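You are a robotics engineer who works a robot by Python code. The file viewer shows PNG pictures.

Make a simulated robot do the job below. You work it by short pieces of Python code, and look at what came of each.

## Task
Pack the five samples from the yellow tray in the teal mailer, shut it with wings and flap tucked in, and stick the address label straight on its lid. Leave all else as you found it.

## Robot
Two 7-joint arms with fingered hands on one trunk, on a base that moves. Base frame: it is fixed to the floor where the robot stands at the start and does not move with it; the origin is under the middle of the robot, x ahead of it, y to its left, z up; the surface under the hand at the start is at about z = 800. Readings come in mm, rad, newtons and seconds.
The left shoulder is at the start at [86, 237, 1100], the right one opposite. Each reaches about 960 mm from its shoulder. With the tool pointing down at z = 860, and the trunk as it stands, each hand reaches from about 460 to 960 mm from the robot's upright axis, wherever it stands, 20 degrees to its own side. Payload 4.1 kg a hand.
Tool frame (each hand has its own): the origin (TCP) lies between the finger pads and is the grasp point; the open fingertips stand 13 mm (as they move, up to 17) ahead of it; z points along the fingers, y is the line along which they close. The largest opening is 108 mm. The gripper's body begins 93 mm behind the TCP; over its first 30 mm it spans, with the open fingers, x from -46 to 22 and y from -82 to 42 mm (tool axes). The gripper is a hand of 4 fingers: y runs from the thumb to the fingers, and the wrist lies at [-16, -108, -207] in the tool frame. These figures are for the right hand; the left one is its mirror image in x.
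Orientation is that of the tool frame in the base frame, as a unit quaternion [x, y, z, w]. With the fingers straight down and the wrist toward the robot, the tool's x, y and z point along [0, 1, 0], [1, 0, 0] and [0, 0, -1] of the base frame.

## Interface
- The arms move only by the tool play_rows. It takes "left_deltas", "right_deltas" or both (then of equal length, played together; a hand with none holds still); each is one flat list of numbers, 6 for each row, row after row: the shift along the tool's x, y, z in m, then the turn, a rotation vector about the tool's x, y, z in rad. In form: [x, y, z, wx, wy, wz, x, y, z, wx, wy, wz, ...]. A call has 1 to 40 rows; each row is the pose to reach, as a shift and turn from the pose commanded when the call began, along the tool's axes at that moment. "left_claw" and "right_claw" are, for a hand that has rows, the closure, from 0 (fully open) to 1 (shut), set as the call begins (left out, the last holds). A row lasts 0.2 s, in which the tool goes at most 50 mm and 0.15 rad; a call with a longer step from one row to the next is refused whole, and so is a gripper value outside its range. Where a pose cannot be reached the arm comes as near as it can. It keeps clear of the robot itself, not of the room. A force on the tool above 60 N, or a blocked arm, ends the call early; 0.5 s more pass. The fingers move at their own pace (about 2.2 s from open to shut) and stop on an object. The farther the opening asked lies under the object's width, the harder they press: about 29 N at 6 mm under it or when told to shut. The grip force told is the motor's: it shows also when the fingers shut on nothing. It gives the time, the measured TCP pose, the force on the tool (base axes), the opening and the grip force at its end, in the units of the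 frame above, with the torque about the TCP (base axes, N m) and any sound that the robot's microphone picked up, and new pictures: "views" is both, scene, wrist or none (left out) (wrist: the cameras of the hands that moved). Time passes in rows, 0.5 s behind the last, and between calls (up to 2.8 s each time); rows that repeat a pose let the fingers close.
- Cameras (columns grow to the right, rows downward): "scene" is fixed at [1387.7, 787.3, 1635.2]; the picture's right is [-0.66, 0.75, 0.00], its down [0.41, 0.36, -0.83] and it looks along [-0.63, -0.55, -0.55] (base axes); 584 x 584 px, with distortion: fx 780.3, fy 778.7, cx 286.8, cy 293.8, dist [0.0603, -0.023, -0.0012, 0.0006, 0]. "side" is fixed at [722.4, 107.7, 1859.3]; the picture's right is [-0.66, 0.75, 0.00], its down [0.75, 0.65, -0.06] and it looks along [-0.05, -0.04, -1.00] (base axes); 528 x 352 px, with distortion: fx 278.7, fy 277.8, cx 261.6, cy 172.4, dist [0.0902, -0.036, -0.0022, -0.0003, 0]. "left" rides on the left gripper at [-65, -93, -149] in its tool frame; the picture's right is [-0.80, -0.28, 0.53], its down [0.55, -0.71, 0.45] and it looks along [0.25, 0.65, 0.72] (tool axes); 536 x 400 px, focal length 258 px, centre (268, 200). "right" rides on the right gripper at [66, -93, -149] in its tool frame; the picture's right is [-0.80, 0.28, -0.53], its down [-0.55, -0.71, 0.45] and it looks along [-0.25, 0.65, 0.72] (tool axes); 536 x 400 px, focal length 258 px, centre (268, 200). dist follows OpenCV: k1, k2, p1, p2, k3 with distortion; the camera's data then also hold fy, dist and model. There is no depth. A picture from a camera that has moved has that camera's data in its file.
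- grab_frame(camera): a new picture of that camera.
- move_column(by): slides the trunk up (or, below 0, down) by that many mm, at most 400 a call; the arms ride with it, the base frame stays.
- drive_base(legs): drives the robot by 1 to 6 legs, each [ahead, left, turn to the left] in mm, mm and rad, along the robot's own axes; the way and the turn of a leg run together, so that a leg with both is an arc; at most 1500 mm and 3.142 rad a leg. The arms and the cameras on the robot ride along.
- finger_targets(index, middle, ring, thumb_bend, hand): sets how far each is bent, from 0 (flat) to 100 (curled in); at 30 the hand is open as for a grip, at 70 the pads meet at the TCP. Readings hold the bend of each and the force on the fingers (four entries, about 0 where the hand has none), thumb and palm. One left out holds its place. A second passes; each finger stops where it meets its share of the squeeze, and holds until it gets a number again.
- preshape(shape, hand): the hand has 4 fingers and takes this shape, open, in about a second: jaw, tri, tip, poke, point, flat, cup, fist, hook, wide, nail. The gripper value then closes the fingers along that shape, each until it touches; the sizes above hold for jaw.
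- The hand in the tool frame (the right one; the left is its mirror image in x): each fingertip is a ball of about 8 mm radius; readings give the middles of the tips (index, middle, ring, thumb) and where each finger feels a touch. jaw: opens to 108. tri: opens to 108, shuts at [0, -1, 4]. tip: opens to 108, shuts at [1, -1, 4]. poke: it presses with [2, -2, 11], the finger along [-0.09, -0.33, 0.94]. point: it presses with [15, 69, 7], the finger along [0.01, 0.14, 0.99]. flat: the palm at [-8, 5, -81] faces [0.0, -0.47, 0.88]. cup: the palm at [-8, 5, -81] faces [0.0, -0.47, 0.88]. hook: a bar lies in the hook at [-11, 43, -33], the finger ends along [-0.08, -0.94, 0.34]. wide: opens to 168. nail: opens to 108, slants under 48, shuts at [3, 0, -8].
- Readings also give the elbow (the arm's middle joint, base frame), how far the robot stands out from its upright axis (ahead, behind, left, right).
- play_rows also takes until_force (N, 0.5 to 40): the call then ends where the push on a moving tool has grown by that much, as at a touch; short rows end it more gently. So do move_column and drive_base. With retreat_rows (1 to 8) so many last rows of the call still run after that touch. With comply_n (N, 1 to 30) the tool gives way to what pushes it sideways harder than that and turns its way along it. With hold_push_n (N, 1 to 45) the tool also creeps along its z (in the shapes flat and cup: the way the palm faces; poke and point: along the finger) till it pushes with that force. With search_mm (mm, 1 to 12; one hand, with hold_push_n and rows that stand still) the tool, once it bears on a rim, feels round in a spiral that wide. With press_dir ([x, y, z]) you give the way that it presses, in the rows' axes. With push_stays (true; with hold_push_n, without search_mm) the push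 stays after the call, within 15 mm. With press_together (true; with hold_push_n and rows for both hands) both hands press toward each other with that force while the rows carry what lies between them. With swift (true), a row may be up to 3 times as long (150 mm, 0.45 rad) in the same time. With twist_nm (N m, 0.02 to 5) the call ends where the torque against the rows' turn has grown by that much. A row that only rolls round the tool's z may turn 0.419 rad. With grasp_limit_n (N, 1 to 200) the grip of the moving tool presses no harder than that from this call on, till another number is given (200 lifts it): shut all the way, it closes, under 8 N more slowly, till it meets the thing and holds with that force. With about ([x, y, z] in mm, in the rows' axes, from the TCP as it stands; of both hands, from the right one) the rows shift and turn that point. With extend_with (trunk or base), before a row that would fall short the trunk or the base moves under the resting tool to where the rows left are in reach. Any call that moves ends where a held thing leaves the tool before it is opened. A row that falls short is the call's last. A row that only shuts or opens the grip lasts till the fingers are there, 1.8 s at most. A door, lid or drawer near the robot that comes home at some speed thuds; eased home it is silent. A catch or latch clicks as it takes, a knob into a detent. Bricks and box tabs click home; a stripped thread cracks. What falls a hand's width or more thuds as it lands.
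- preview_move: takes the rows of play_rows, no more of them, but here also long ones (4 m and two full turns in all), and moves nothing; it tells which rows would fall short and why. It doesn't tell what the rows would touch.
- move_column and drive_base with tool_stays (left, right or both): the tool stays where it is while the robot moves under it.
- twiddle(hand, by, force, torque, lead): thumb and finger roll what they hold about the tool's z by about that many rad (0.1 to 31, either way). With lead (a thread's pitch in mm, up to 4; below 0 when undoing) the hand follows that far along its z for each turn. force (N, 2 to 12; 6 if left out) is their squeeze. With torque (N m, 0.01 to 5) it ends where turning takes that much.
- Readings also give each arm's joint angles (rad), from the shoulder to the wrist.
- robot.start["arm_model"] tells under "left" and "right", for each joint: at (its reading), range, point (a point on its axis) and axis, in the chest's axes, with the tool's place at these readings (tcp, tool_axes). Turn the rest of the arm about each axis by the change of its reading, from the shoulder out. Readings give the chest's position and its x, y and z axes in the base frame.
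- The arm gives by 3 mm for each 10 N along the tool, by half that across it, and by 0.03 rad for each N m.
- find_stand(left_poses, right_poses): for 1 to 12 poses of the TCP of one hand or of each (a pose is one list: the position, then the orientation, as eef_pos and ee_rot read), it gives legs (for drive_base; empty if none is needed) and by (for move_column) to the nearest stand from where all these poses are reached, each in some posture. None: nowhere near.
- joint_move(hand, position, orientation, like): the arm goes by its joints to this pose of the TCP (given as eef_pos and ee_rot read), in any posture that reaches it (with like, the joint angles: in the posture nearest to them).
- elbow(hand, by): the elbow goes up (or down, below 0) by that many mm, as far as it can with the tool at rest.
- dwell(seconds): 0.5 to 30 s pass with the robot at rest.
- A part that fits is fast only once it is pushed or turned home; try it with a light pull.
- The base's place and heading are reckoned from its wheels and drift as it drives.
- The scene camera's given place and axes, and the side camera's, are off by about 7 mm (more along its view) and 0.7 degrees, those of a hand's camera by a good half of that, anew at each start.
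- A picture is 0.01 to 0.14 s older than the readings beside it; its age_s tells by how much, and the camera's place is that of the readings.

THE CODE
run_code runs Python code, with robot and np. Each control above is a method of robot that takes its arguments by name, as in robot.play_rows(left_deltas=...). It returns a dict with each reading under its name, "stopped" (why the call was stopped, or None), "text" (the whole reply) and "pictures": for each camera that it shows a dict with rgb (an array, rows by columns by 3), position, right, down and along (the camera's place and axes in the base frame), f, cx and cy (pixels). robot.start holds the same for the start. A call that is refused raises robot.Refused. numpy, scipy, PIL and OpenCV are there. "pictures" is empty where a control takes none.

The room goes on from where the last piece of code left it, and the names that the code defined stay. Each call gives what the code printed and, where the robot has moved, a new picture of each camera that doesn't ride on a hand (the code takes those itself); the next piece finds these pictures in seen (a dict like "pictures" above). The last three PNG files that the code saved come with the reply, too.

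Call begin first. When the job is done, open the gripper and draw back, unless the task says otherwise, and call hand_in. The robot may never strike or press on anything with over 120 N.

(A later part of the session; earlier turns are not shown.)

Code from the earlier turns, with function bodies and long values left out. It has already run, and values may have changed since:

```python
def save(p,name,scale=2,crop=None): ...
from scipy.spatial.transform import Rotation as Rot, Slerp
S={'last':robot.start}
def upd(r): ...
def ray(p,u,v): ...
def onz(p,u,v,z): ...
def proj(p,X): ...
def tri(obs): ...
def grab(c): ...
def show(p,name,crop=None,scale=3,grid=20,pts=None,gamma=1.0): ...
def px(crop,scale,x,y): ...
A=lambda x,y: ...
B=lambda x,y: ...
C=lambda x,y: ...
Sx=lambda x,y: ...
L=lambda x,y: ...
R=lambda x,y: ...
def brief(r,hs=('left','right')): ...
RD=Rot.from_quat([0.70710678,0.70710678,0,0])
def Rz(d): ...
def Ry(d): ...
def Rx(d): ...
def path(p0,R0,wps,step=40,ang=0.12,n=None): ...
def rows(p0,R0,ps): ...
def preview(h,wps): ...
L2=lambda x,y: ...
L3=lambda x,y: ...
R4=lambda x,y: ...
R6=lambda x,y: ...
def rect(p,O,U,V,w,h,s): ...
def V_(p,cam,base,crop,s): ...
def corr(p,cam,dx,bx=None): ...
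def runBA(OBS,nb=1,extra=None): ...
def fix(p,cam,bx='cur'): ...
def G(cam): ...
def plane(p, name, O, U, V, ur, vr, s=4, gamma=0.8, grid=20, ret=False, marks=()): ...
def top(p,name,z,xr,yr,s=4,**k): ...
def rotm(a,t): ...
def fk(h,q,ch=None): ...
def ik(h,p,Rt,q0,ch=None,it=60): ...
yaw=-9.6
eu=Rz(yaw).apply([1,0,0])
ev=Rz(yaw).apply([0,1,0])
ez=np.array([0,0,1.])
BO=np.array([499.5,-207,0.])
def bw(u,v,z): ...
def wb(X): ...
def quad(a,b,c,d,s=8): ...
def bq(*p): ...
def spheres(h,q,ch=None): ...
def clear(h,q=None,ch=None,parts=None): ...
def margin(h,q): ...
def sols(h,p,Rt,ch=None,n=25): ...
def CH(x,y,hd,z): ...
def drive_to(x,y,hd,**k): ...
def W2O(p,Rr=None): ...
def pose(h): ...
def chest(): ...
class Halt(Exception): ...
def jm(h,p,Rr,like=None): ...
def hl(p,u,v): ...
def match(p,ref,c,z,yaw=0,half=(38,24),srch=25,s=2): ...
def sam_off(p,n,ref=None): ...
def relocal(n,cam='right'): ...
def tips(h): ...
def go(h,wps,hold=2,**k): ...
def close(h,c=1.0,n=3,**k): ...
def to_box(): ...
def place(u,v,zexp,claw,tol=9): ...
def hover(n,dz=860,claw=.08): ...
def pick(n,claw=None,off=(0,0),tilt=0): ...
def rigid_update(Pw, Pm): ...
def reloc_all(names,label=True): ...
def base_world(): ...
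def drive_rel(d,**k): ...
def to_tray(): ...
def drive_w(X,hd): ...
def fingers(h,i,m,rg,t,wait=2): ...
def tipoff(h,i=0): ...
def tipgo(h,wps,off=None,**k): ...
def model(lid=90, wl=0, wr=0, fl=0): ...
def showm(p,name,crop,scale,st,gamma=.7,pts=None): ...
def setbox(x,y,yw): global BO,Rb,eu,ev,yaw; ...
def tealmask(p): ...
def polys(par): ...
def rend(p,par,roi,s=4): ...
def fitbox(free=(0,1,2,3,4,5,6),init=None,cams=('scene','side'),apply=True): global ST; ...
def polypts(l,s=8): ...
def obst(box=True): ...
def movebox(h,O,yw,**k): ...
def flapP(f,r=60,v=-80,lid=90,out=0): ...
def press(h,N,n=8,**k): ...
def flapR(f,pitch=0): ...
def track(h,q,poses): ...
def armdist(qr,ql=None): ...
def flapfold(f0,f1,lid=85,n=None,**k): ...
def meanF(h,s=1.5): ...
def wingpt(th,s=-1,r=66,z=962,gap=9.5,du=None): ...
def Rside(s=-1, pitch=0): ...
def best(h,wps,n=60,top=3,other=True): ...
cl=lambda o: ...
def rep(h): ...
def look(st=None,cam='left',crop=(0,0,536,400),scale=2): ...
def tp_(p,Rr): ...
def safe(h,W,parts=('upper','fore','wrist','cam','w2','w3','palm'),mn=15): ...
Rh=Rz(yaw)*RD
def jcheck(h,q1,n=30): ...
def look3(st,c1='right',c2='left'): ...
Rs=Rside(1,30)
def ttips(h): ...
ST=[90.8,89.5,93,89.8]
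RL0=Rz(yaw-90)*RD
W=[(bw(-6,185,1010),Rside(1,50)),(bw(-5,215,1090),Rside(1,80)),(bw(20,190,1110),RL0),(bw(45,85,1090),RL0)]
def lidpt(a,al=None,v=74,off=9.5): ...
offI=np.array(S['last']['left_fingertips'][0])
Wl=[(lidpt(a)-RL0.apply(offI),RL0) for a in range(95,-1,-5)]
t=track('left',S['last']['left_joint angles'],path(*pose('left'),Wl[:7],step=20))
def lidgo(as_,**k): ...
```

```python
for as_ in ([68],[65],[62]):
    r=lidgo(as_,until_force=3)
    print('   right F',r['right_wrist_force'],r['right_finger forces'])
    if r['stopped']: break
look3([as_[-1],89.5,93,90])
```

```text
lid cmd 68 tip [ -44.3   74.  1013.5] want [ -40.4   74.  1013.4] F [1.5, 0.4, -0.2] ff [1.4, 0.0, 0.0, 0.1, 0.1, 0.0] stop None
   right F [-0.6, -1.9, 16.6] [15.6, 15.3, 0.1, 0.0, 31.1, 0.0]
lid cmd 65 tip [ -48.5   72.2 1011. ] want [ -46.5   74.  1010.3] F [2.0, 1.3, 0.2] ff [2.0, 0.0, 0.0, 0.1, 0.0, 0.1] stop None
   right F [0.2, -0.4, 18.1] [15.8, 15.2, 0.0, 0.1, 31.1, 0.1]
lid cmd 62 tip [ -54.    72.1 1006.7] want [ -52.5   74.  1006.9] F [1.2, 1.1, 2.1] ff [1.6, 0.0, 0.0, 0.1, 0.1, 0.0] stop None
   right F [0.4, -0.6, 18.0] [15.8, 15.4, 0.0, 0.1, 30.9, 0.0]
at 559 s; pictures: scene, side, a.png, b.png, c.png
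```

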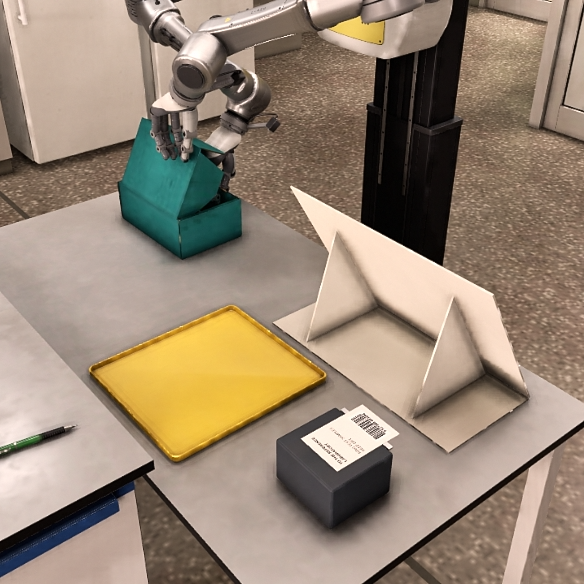

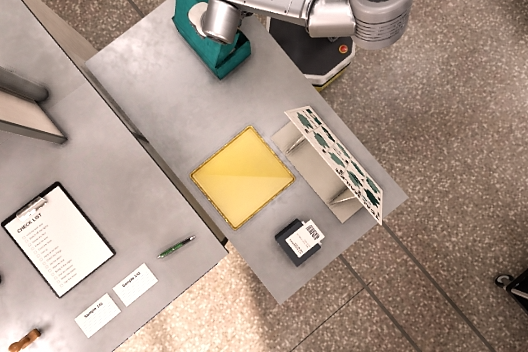

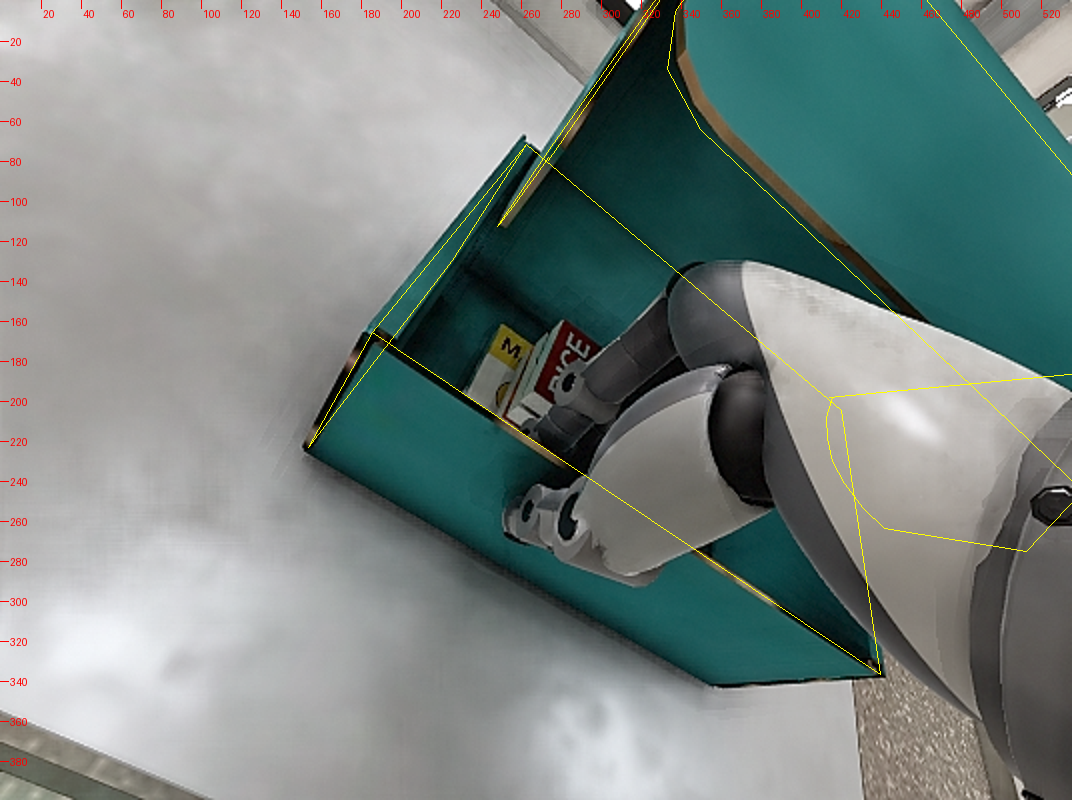

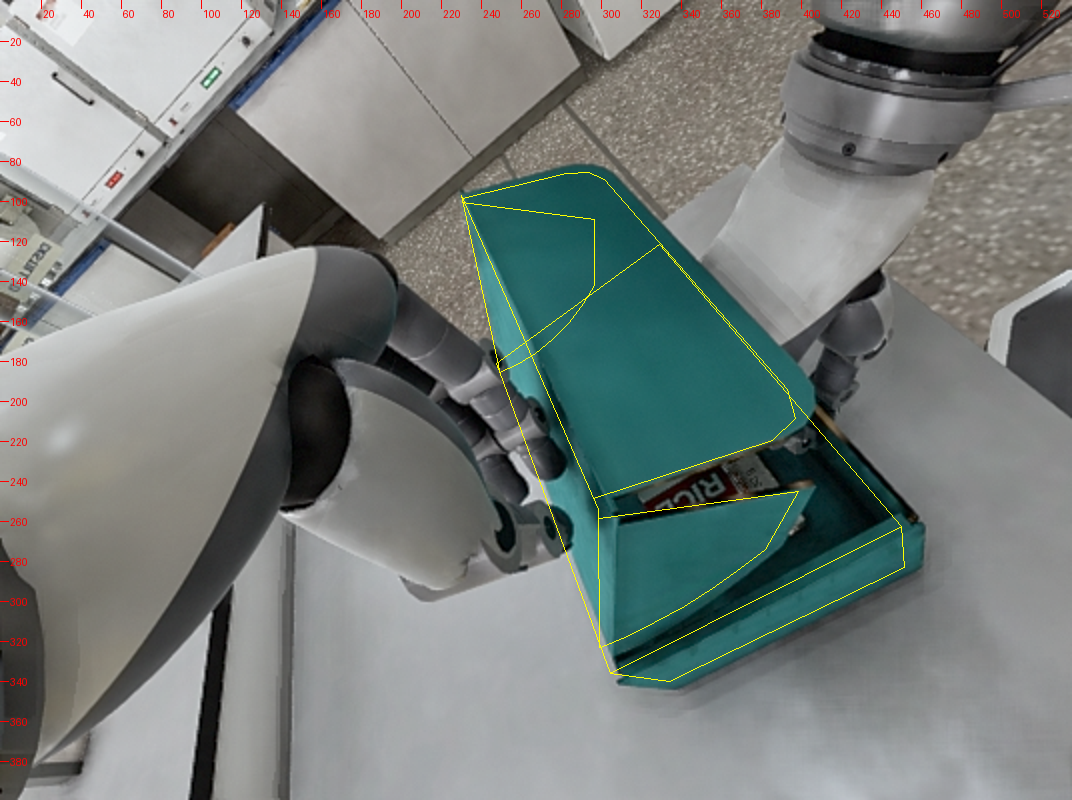

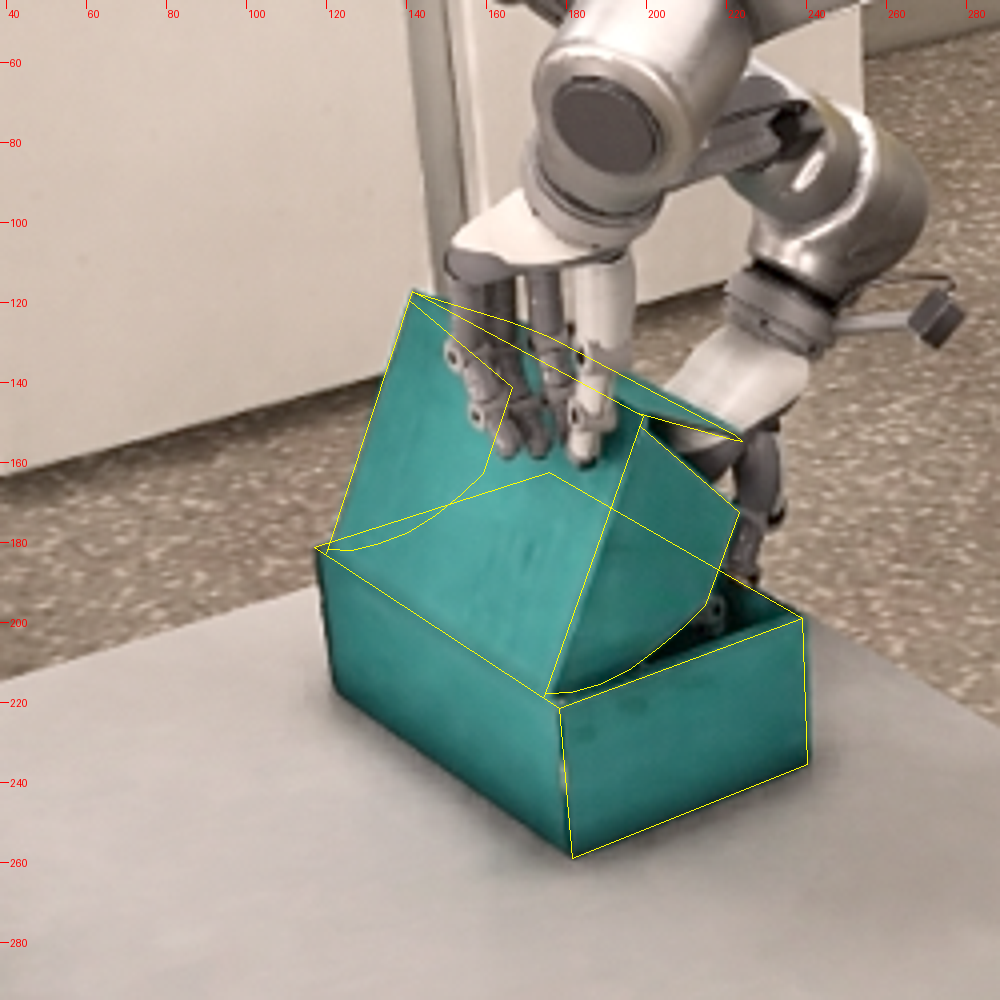

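```python
for as_ in ([66],[70],[74],[78],[82],[88]):
    r=lidgo(as_,until_force=3)
par=fitbox(free=(0,1,2,3,4),init={3:78},apply=False,cams=('scene',))
look3([par[3],89.5,93,90])
```

```text
lid cmd 66 tip [ -44.6   73.3 1010.4] want [ -44.5   74.  1011.4] F [1.0, -0.7, 0.9] ff [1.1, 0.1, 0.0, 0.0, 0.0, 0.0] stop None
lid cmd 70 tip [ -37.4   74.8 1014.5] want [ -36.2   74.  1015.3] F [-0.6, 0.7, 0.6] ff [0.7, 0.1, 0.0, 0.2, 0.1, 0.0] stop None
lid cmd 74 tip [ -27.9   70.6 1018.9] want [ -27.6   74.  1018.7] F [0.6, 0.8, 0.7] ff [0.2, 0.1, 0.0, 0.1, 0.0, 0.0] stop None
lid cmd 78 tip [ -18.2   75.1 1021. ] want [ -18.7   74.  1021.4] F [-0.5, 0.8, -0.1] ff [0.1, 0.0, 0.0, 0.0, 0.1, 0.1] stop None
lid cmd 82 tip [  -9.    73.7 1023.7] want [  -9.5   74.  1023.6] F [-0.4, -0.4, 0.9] ff [0.0, 0.1, 0.0, 0.1, 0.1, 0.1] stop None
lid cmd 88 tip [   4.7   72.1 1024.3] want [   4.7   74.  1025.6] F [0.0, 0.5, 1.1] ff [0.0, 0.0, 0.0, 0.0, 0.0, 0.1] stop None
fit x,y,yaw,lid,wl,wr,fl [ 494.6 -410.2   -8.    77.2   90.2   93.    89.8]
at 567 s; pictures: scene, side, a.png, b.png, c.png
```

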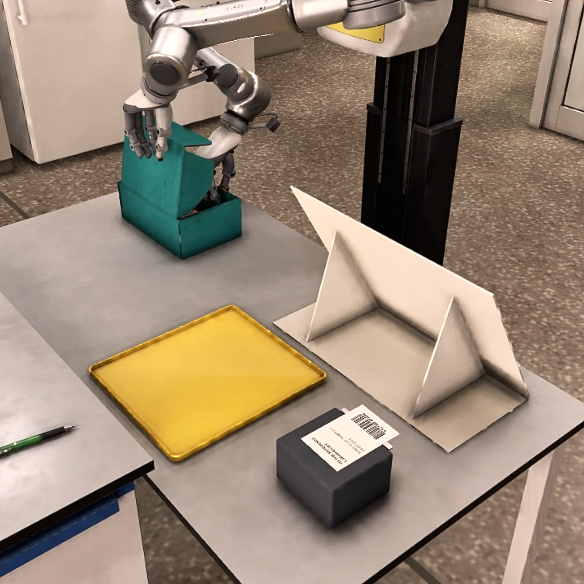

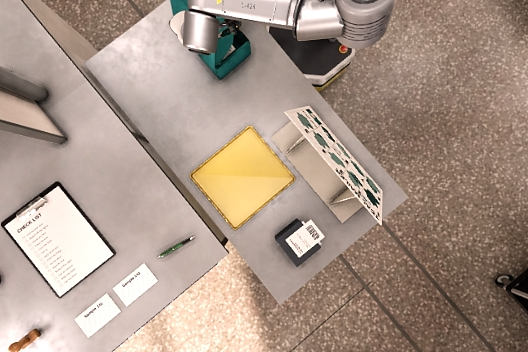

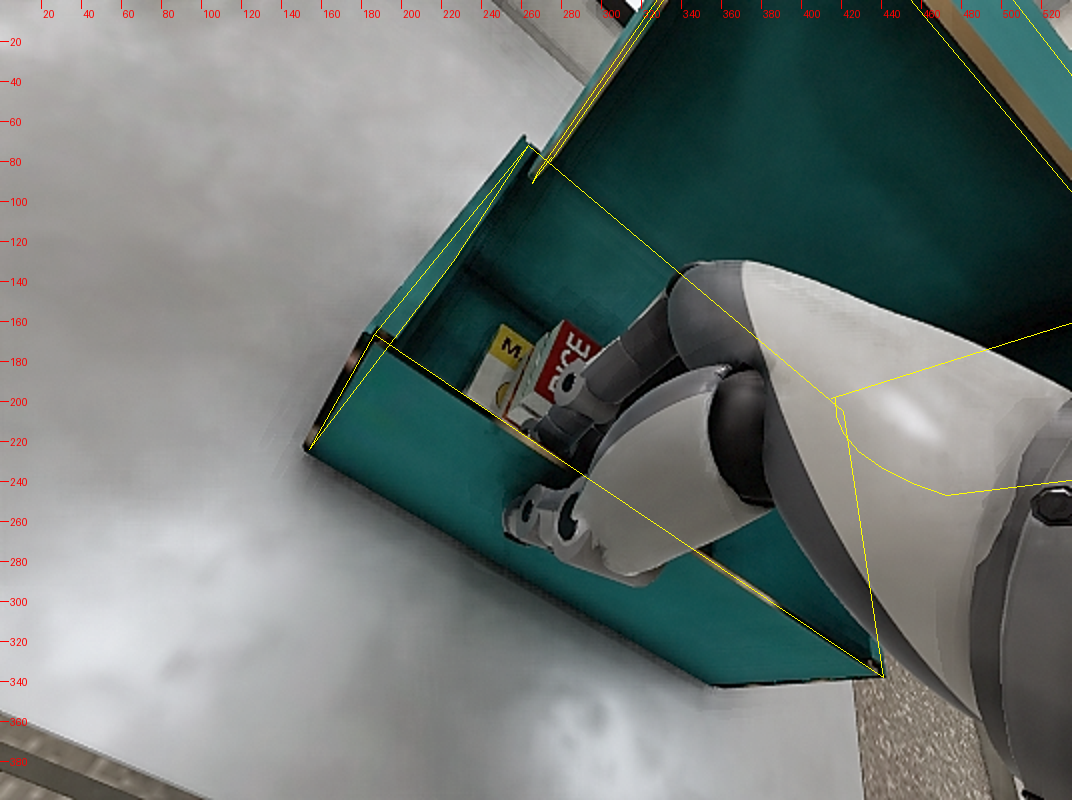

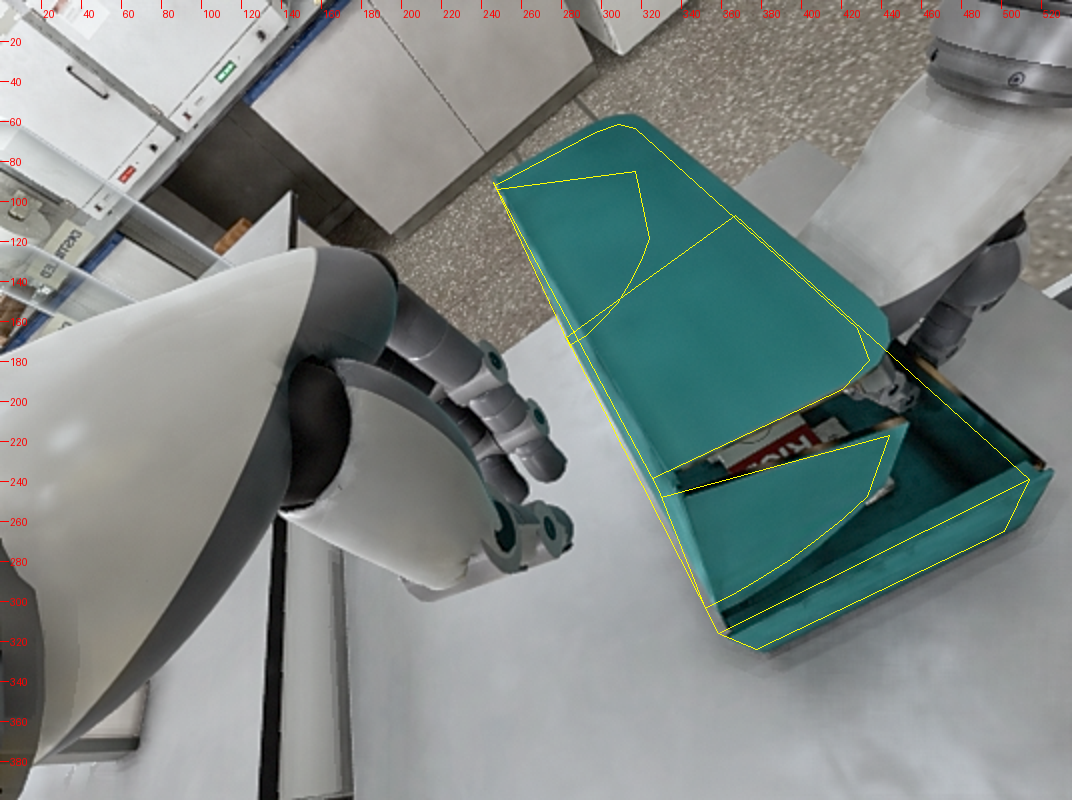

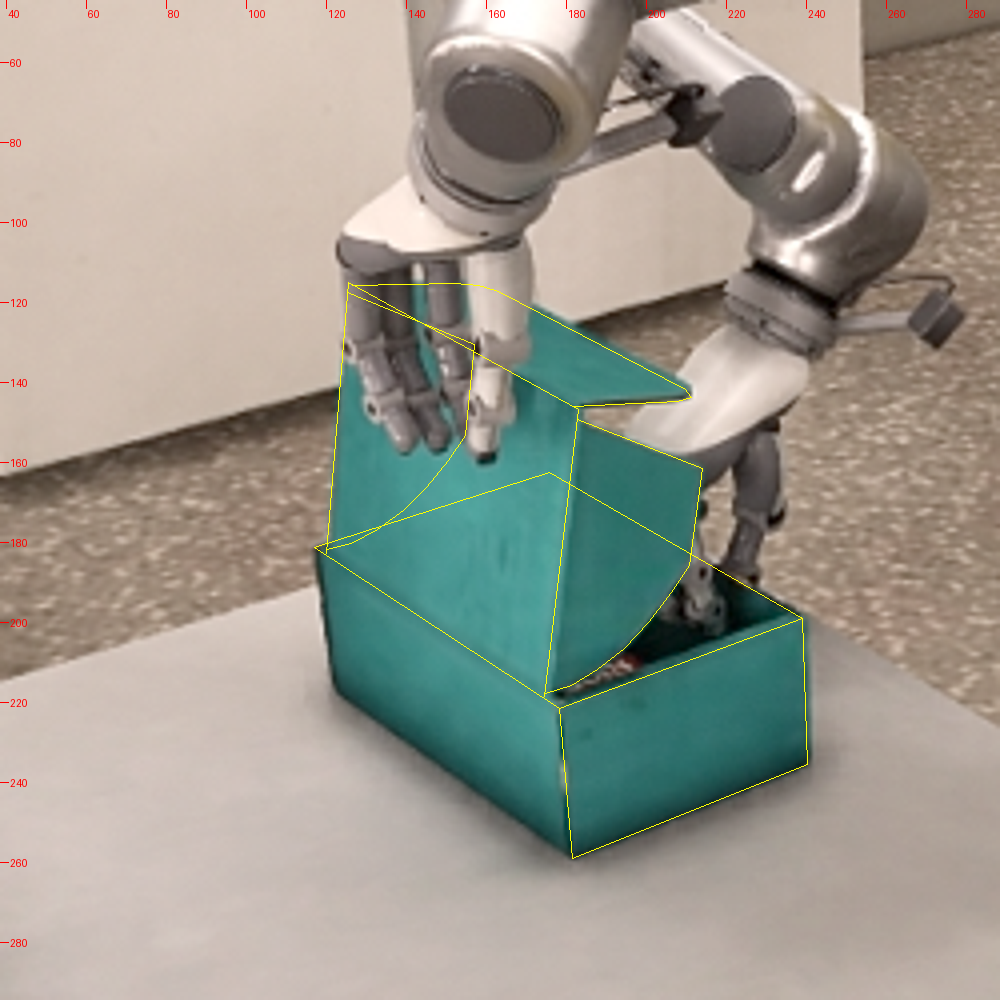

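```python
ST=[77,89.5,93,89.8]; obst()
def Rp(p): return Rh*Rot.from_rotvec([-np.radians(p),0,0])
print('z dir',[round(float(Rp(25).apply([0,0,1])@e),2) for e in (eu,ev,ez)])
p0=pose('right')[0]
go('right',[(p0+ez*3,None)],step=3)
close('right',.70,n=5)
W=[(bw(-157,41,880),Rp(8)),(bw(-162,41,912),Rp(20)),(bw(-215,30,930),Rp(22))]
safe('right',W)
go('right',W,step=8,until_force=4)
par=fitbox(free=(0,1,2,3,4),apply=False,cams=('scene',))
look3(ST)
```

```text
z dir [0.42, 0.0, -0.91]
right p [ 349.4 -350.   862.1] err [ 0.   0.  -2.6] [-0.1  0.1 -0. ] F [-0.9, 0.8, 11.4] open 0.0 grip 29.4 ff [14.8, 14.7, 0.0, 0.1, 30.2, 0.0] q [ 1.29  0.46 -1.63  1.84 -2.57  1.37 -1.29] clr (43, 'palm') stop: None
right claw 0.7 p [ 349.8 -350.3  862.3] open 34.0 grip 0.0 ff [0.1, 0.1, 0.1, 0.0, 0.1, 0.0] F [0.1, 0.2, -0.4] stop None
pred clearance (50, 'palm') margin 0.06 [ 1.44  0.3  -1.84  2.19 -2.8   1.89 -0.87]
right p [ 283.5 -352.5  925.8] err [-2.9  0.5 -4.2] [-0.1  0.1 -0.4] F [1.5, 0.6, -0.6] open 34.0 grip 0.1 ff [0.0, 0.1, 0.0, 0.0, 0.0, 0.1] q [ 1.53  0.21 -1.94  2.16 -2.72  1.87 -0.71] clr (133, 'palm') stop: None
fit x,y,yaw,lid,wl,wr,fl [ 495.3 -410.7   -8.1   77.    92.4   93.    89.8]
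at 576 s; pictures: scene, side, a.png, b.png, c.png
```

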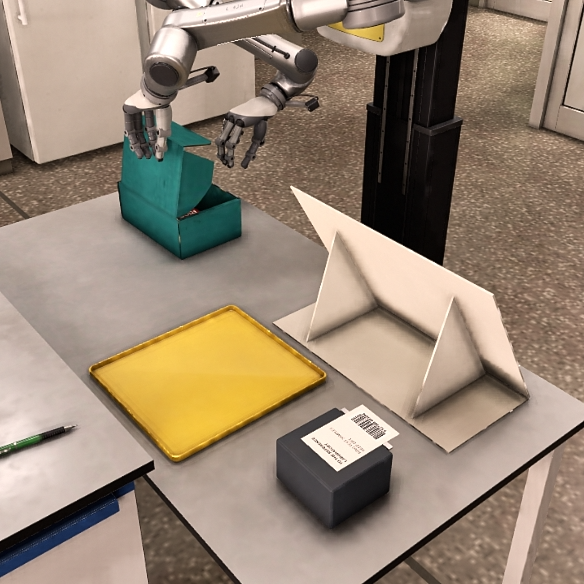

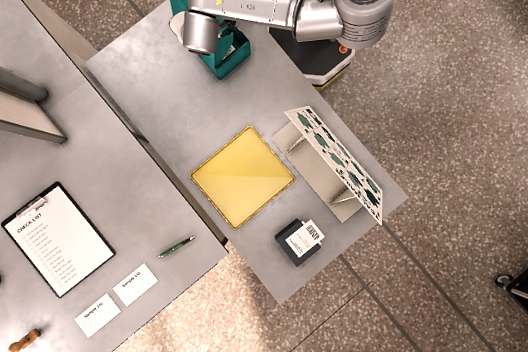

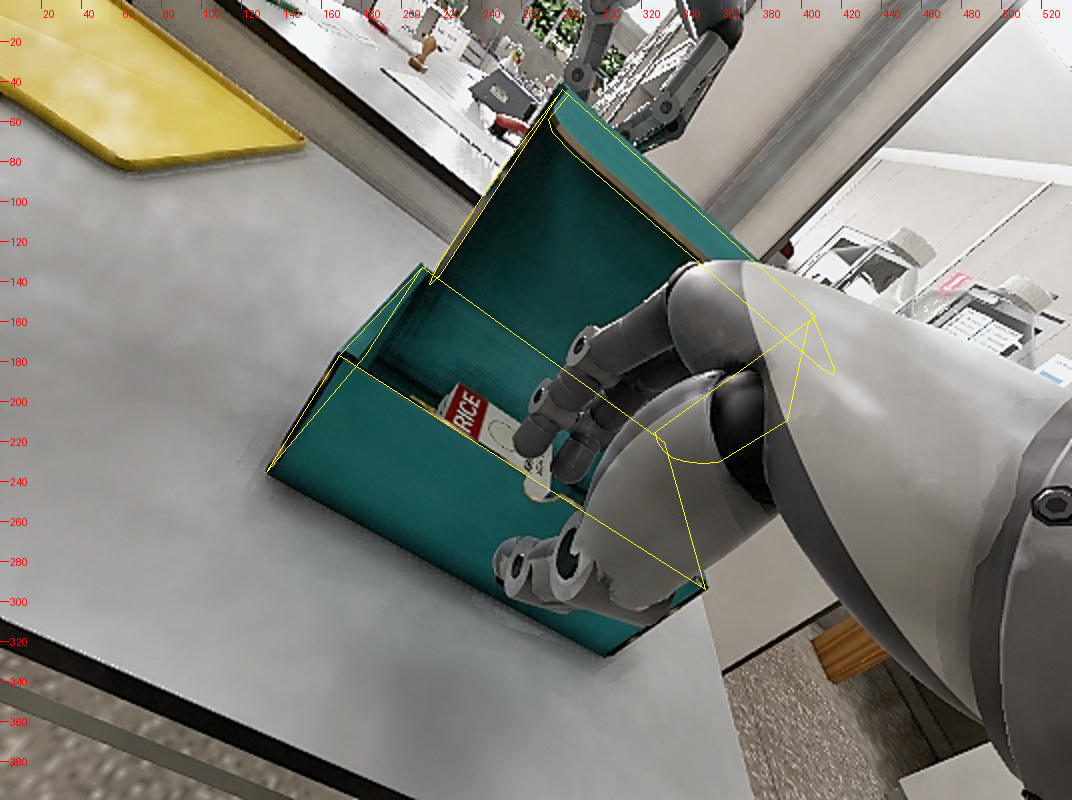

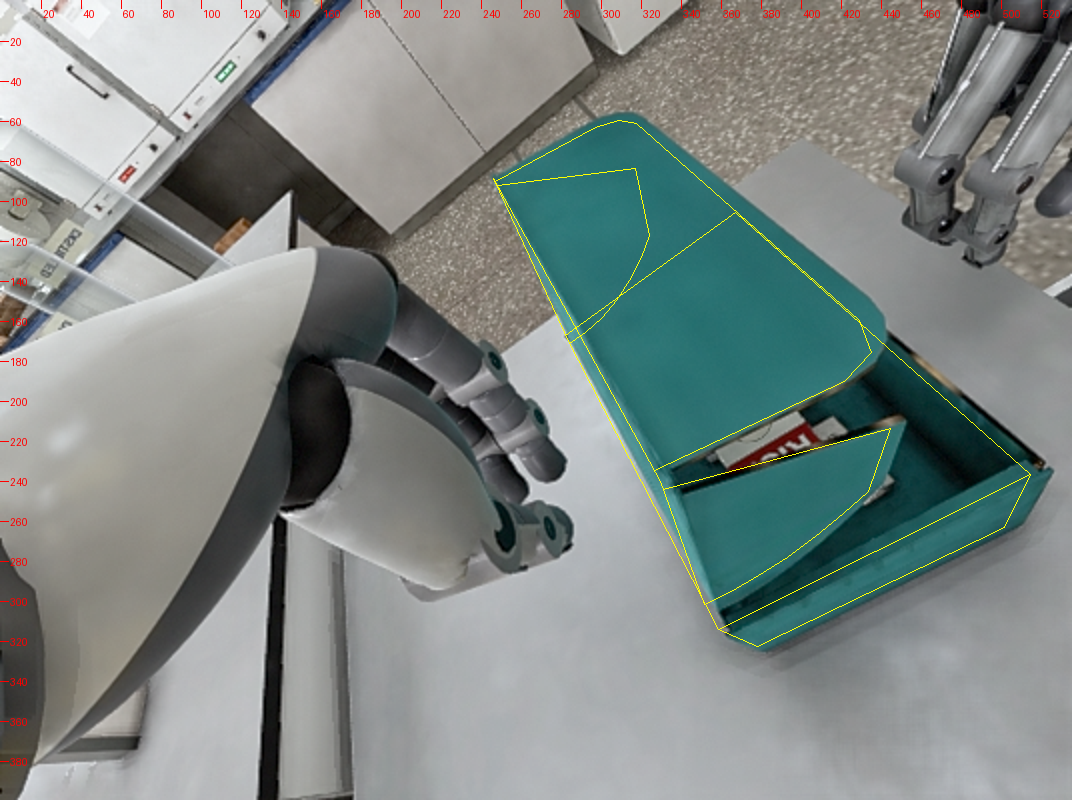

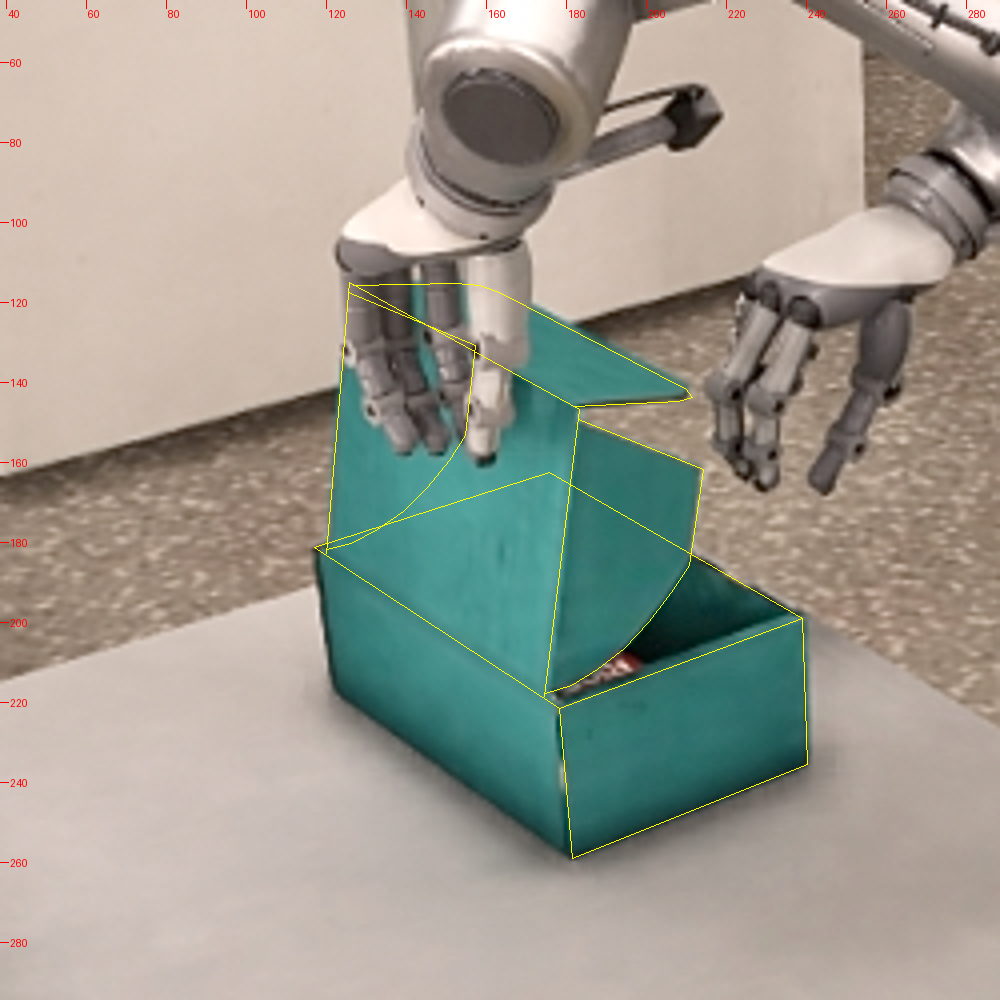

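```python
W=[(bw(-240,-10,950),Rp(0))]
safe('right',W); go('right',W,step=15)
def lidpt(a,al=None,v=74,off=9.5):
    if al is None: al=np.interp(a,[0,30,45,77,97],[113,117,122,140,140])
    t=np.radians(a)
    return bw(-al*np.cos(t)+off*np.sin(t),v,888+al*np.sin(t)+off*np.cos(t))
for as_ in ([80,76,72],[66],[60],[55]):
    r=lidgo(as_,until_force=5)
    par=fitbox(free=(0,1,2,3),init={3:as_[-1]},apply=False,cams=('scene',))
    if r['stopped'] or np.hypot(par[0]-BO[0],par[1]-BO[1])>6: break
look3([par[3],89.5,93,90])
```

```text
pred clearance (120, 'palm') margin 0.21 [ 1.61  0.51 -1.83  2.24 -2.41  1.45 -0.9 ]
right p [ 256.  -389.2  947.4] err [-0.1  0.  -2.6] [ 0.2 -0.1 -0.1] F [0.8, 0.0, 0.9] open 34.0 grip 0.0 ff [0.1, 0.0, 0.0, 0.0, 0.0, 0.0] q [ 1.66  0.48 -1.88  2.24 -2.41  1.43 -0.83] clr (124, 'palm') stop: None
lid cmd 72 tip [ -35.6   75.7 1020.2] want [ -33.4   74.  1021.4] F [0.4, -0.6, -0.3] ff [0.5, 0.0, 0.1, 0.0, 0.1, 0.0] stop None
fit x,y,yaw,lid,wl,wr,fl [ 495.4 -410.5   -8.1   72.4   89.5   93.    89.8]
lid cmd 66 tip [ -45.2   73.2 1013.4] want [ -45.7   74.  1014.1] F [0.5, 0.0, 0.5] ff [0.9, 0.1, 0.0, 0.0, 0.0, 0.0] stop None
fit x,y,yaw,lid,wl,wr,fl [ 493.1 -409.2   -7.3   68.2   89.5   93.    89.8]
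lid cmd 60 tip [ -59.6   70.9 1005.5] want [ -57.    74.  1005.7] F [0.6, -0.3, 0.5] ff [0.7, 0.0, 0.0, 0.1, 0.0, 0.0] stop None
fit x,y,yaw,lid,wl,wr,fl [ 479.  -400.6   -2.    70.4   89.5   93.    89.8]
at 584 s; pictures: scene, side, a.png, b.png, c.png
```

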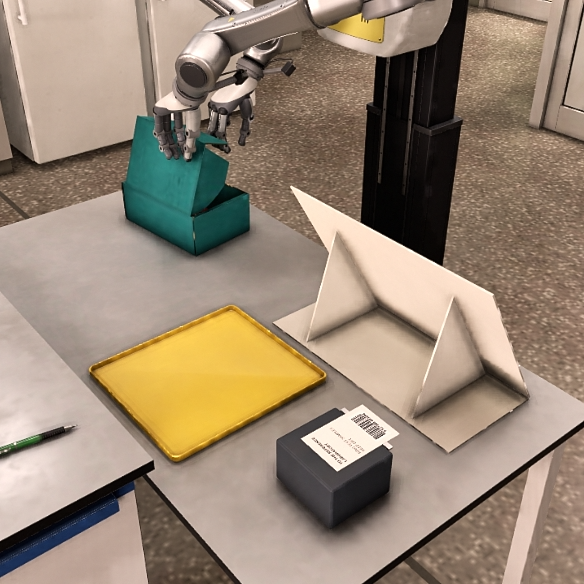

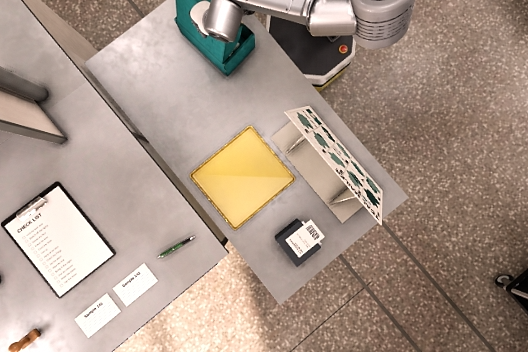

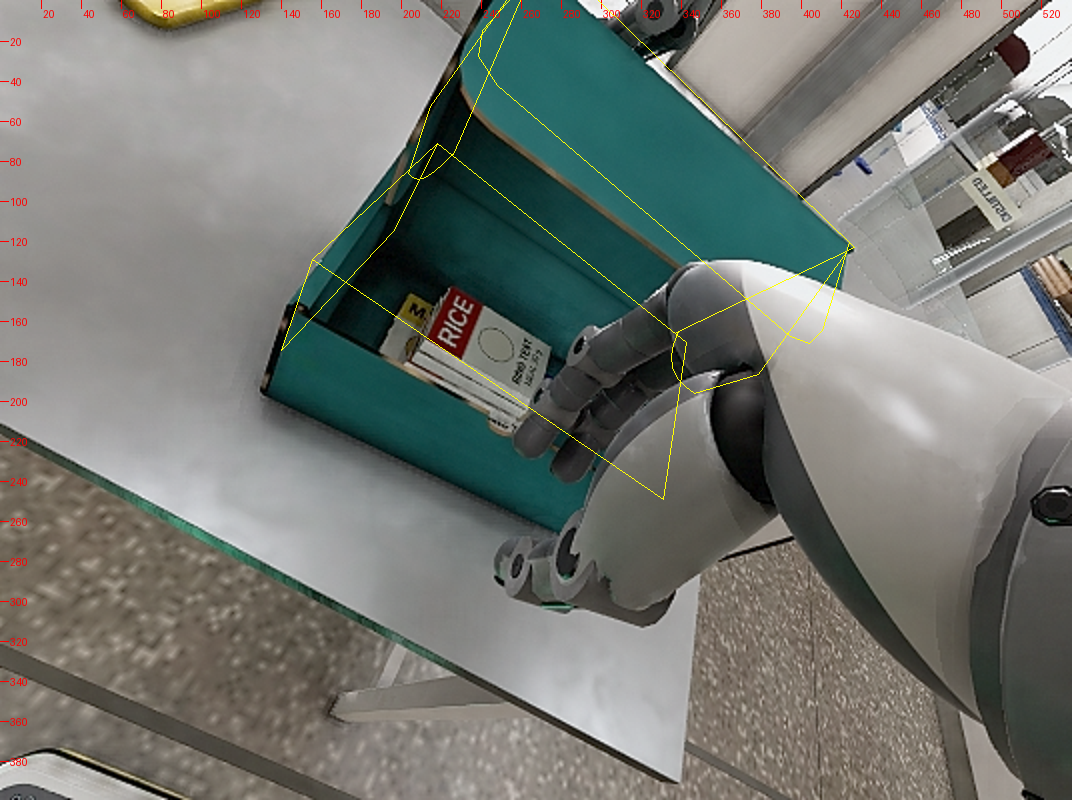

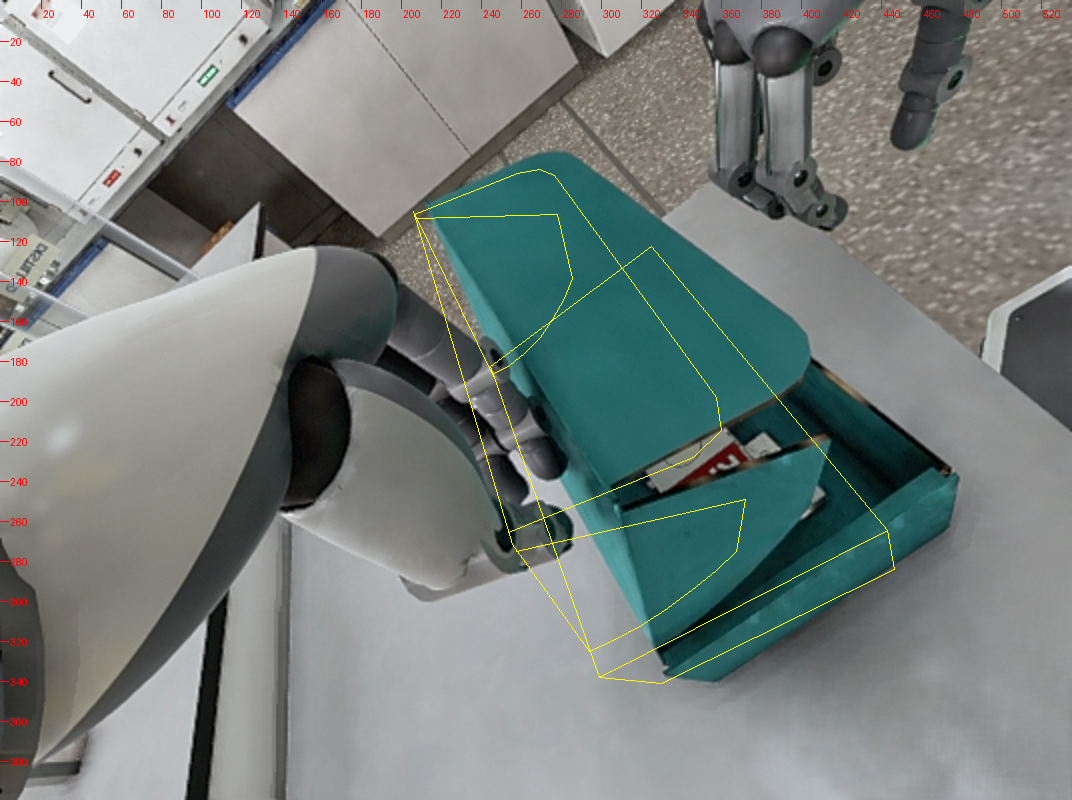

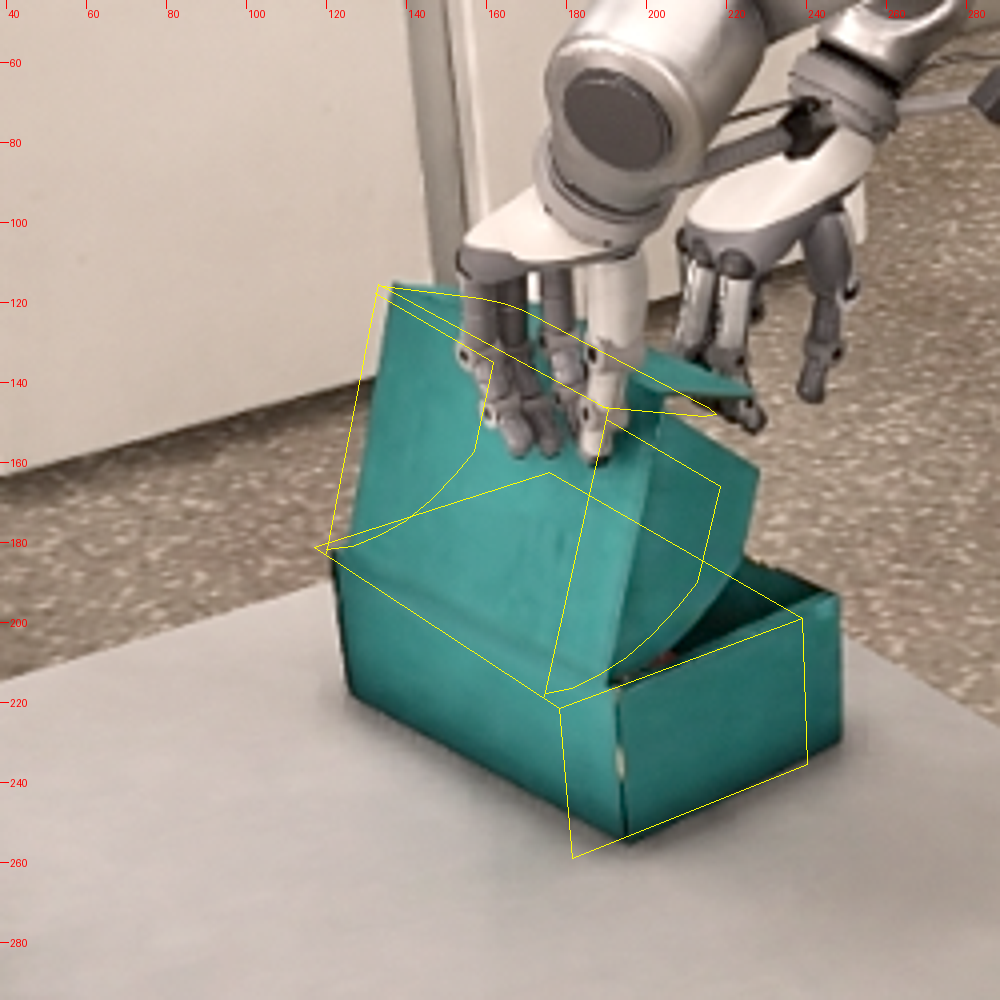

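```python
go('left',[(pose('left')[0]+eu*35+ez*12,None)],step=10)
par=fitbox(free=(0,1,2,3),init={0:479,1:-400.6,2:-2,3:77})
ST=[par[3],89.5,93,89.8]; obst()
def Rstop(p):
    z=eu*np.sin(np.radians(p))-ez*np.cos(np.radians(p)); y=ev
    return Rot.from_matrix(np.stack([np.cross(y,z),y,z],1))
RS=Rstop(45)
W=[(bw(-215,10,900),RS),(bw(-195,10,830),RS),(bw(-174,10,830),RS)]
preview('right',W)
try: safe('right',W)
except Halt as e: print(e)
print(wb(pose('right')[0]), wb(np.r_[base_world()[0][:2],0]))
look3(ST)
```

```text
left p [ 489.7 -326.6 1022.9] err [-1.8  0.4  1.6] [0. 0. 0.] F [0.2, -0.1, 0.1] open 8.2 grip 0.1 ff [0.0, 0.1, 0.0, 0.0, 0.1, 0.1] q [ 1.52  0.85 -1.6   1.68  2.06 -0.7  -0.68] clr (57, 'palm') stop: None
fit x,y,yaw,lid,wl,wr,fl [ 479.3 -400.8   -2.5   78.4   89.5   93.    89.8]
right hand would fall short: row 1, 2, 3 (row 1: the arm would meet the robot's body; short by 24.0 mm and 0.908 rad; another posture of the arm reaches the last pose; with extend_with the robot looks for a place from which the rows are in reach)
right fingertips at the last pose, as now bent (base frame): [[310.0, -344.0, 821.0], [324.0, -344.0, 836.0], [291.0, -375.0, 893.0], [317.0, -393.0, 831.0]]
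no track
[-223.65    1.77  947.4 ] [-636.81   84.94    0.  ]
at 585 s; pictures: scene, side, a.png, b.png, c.png
```

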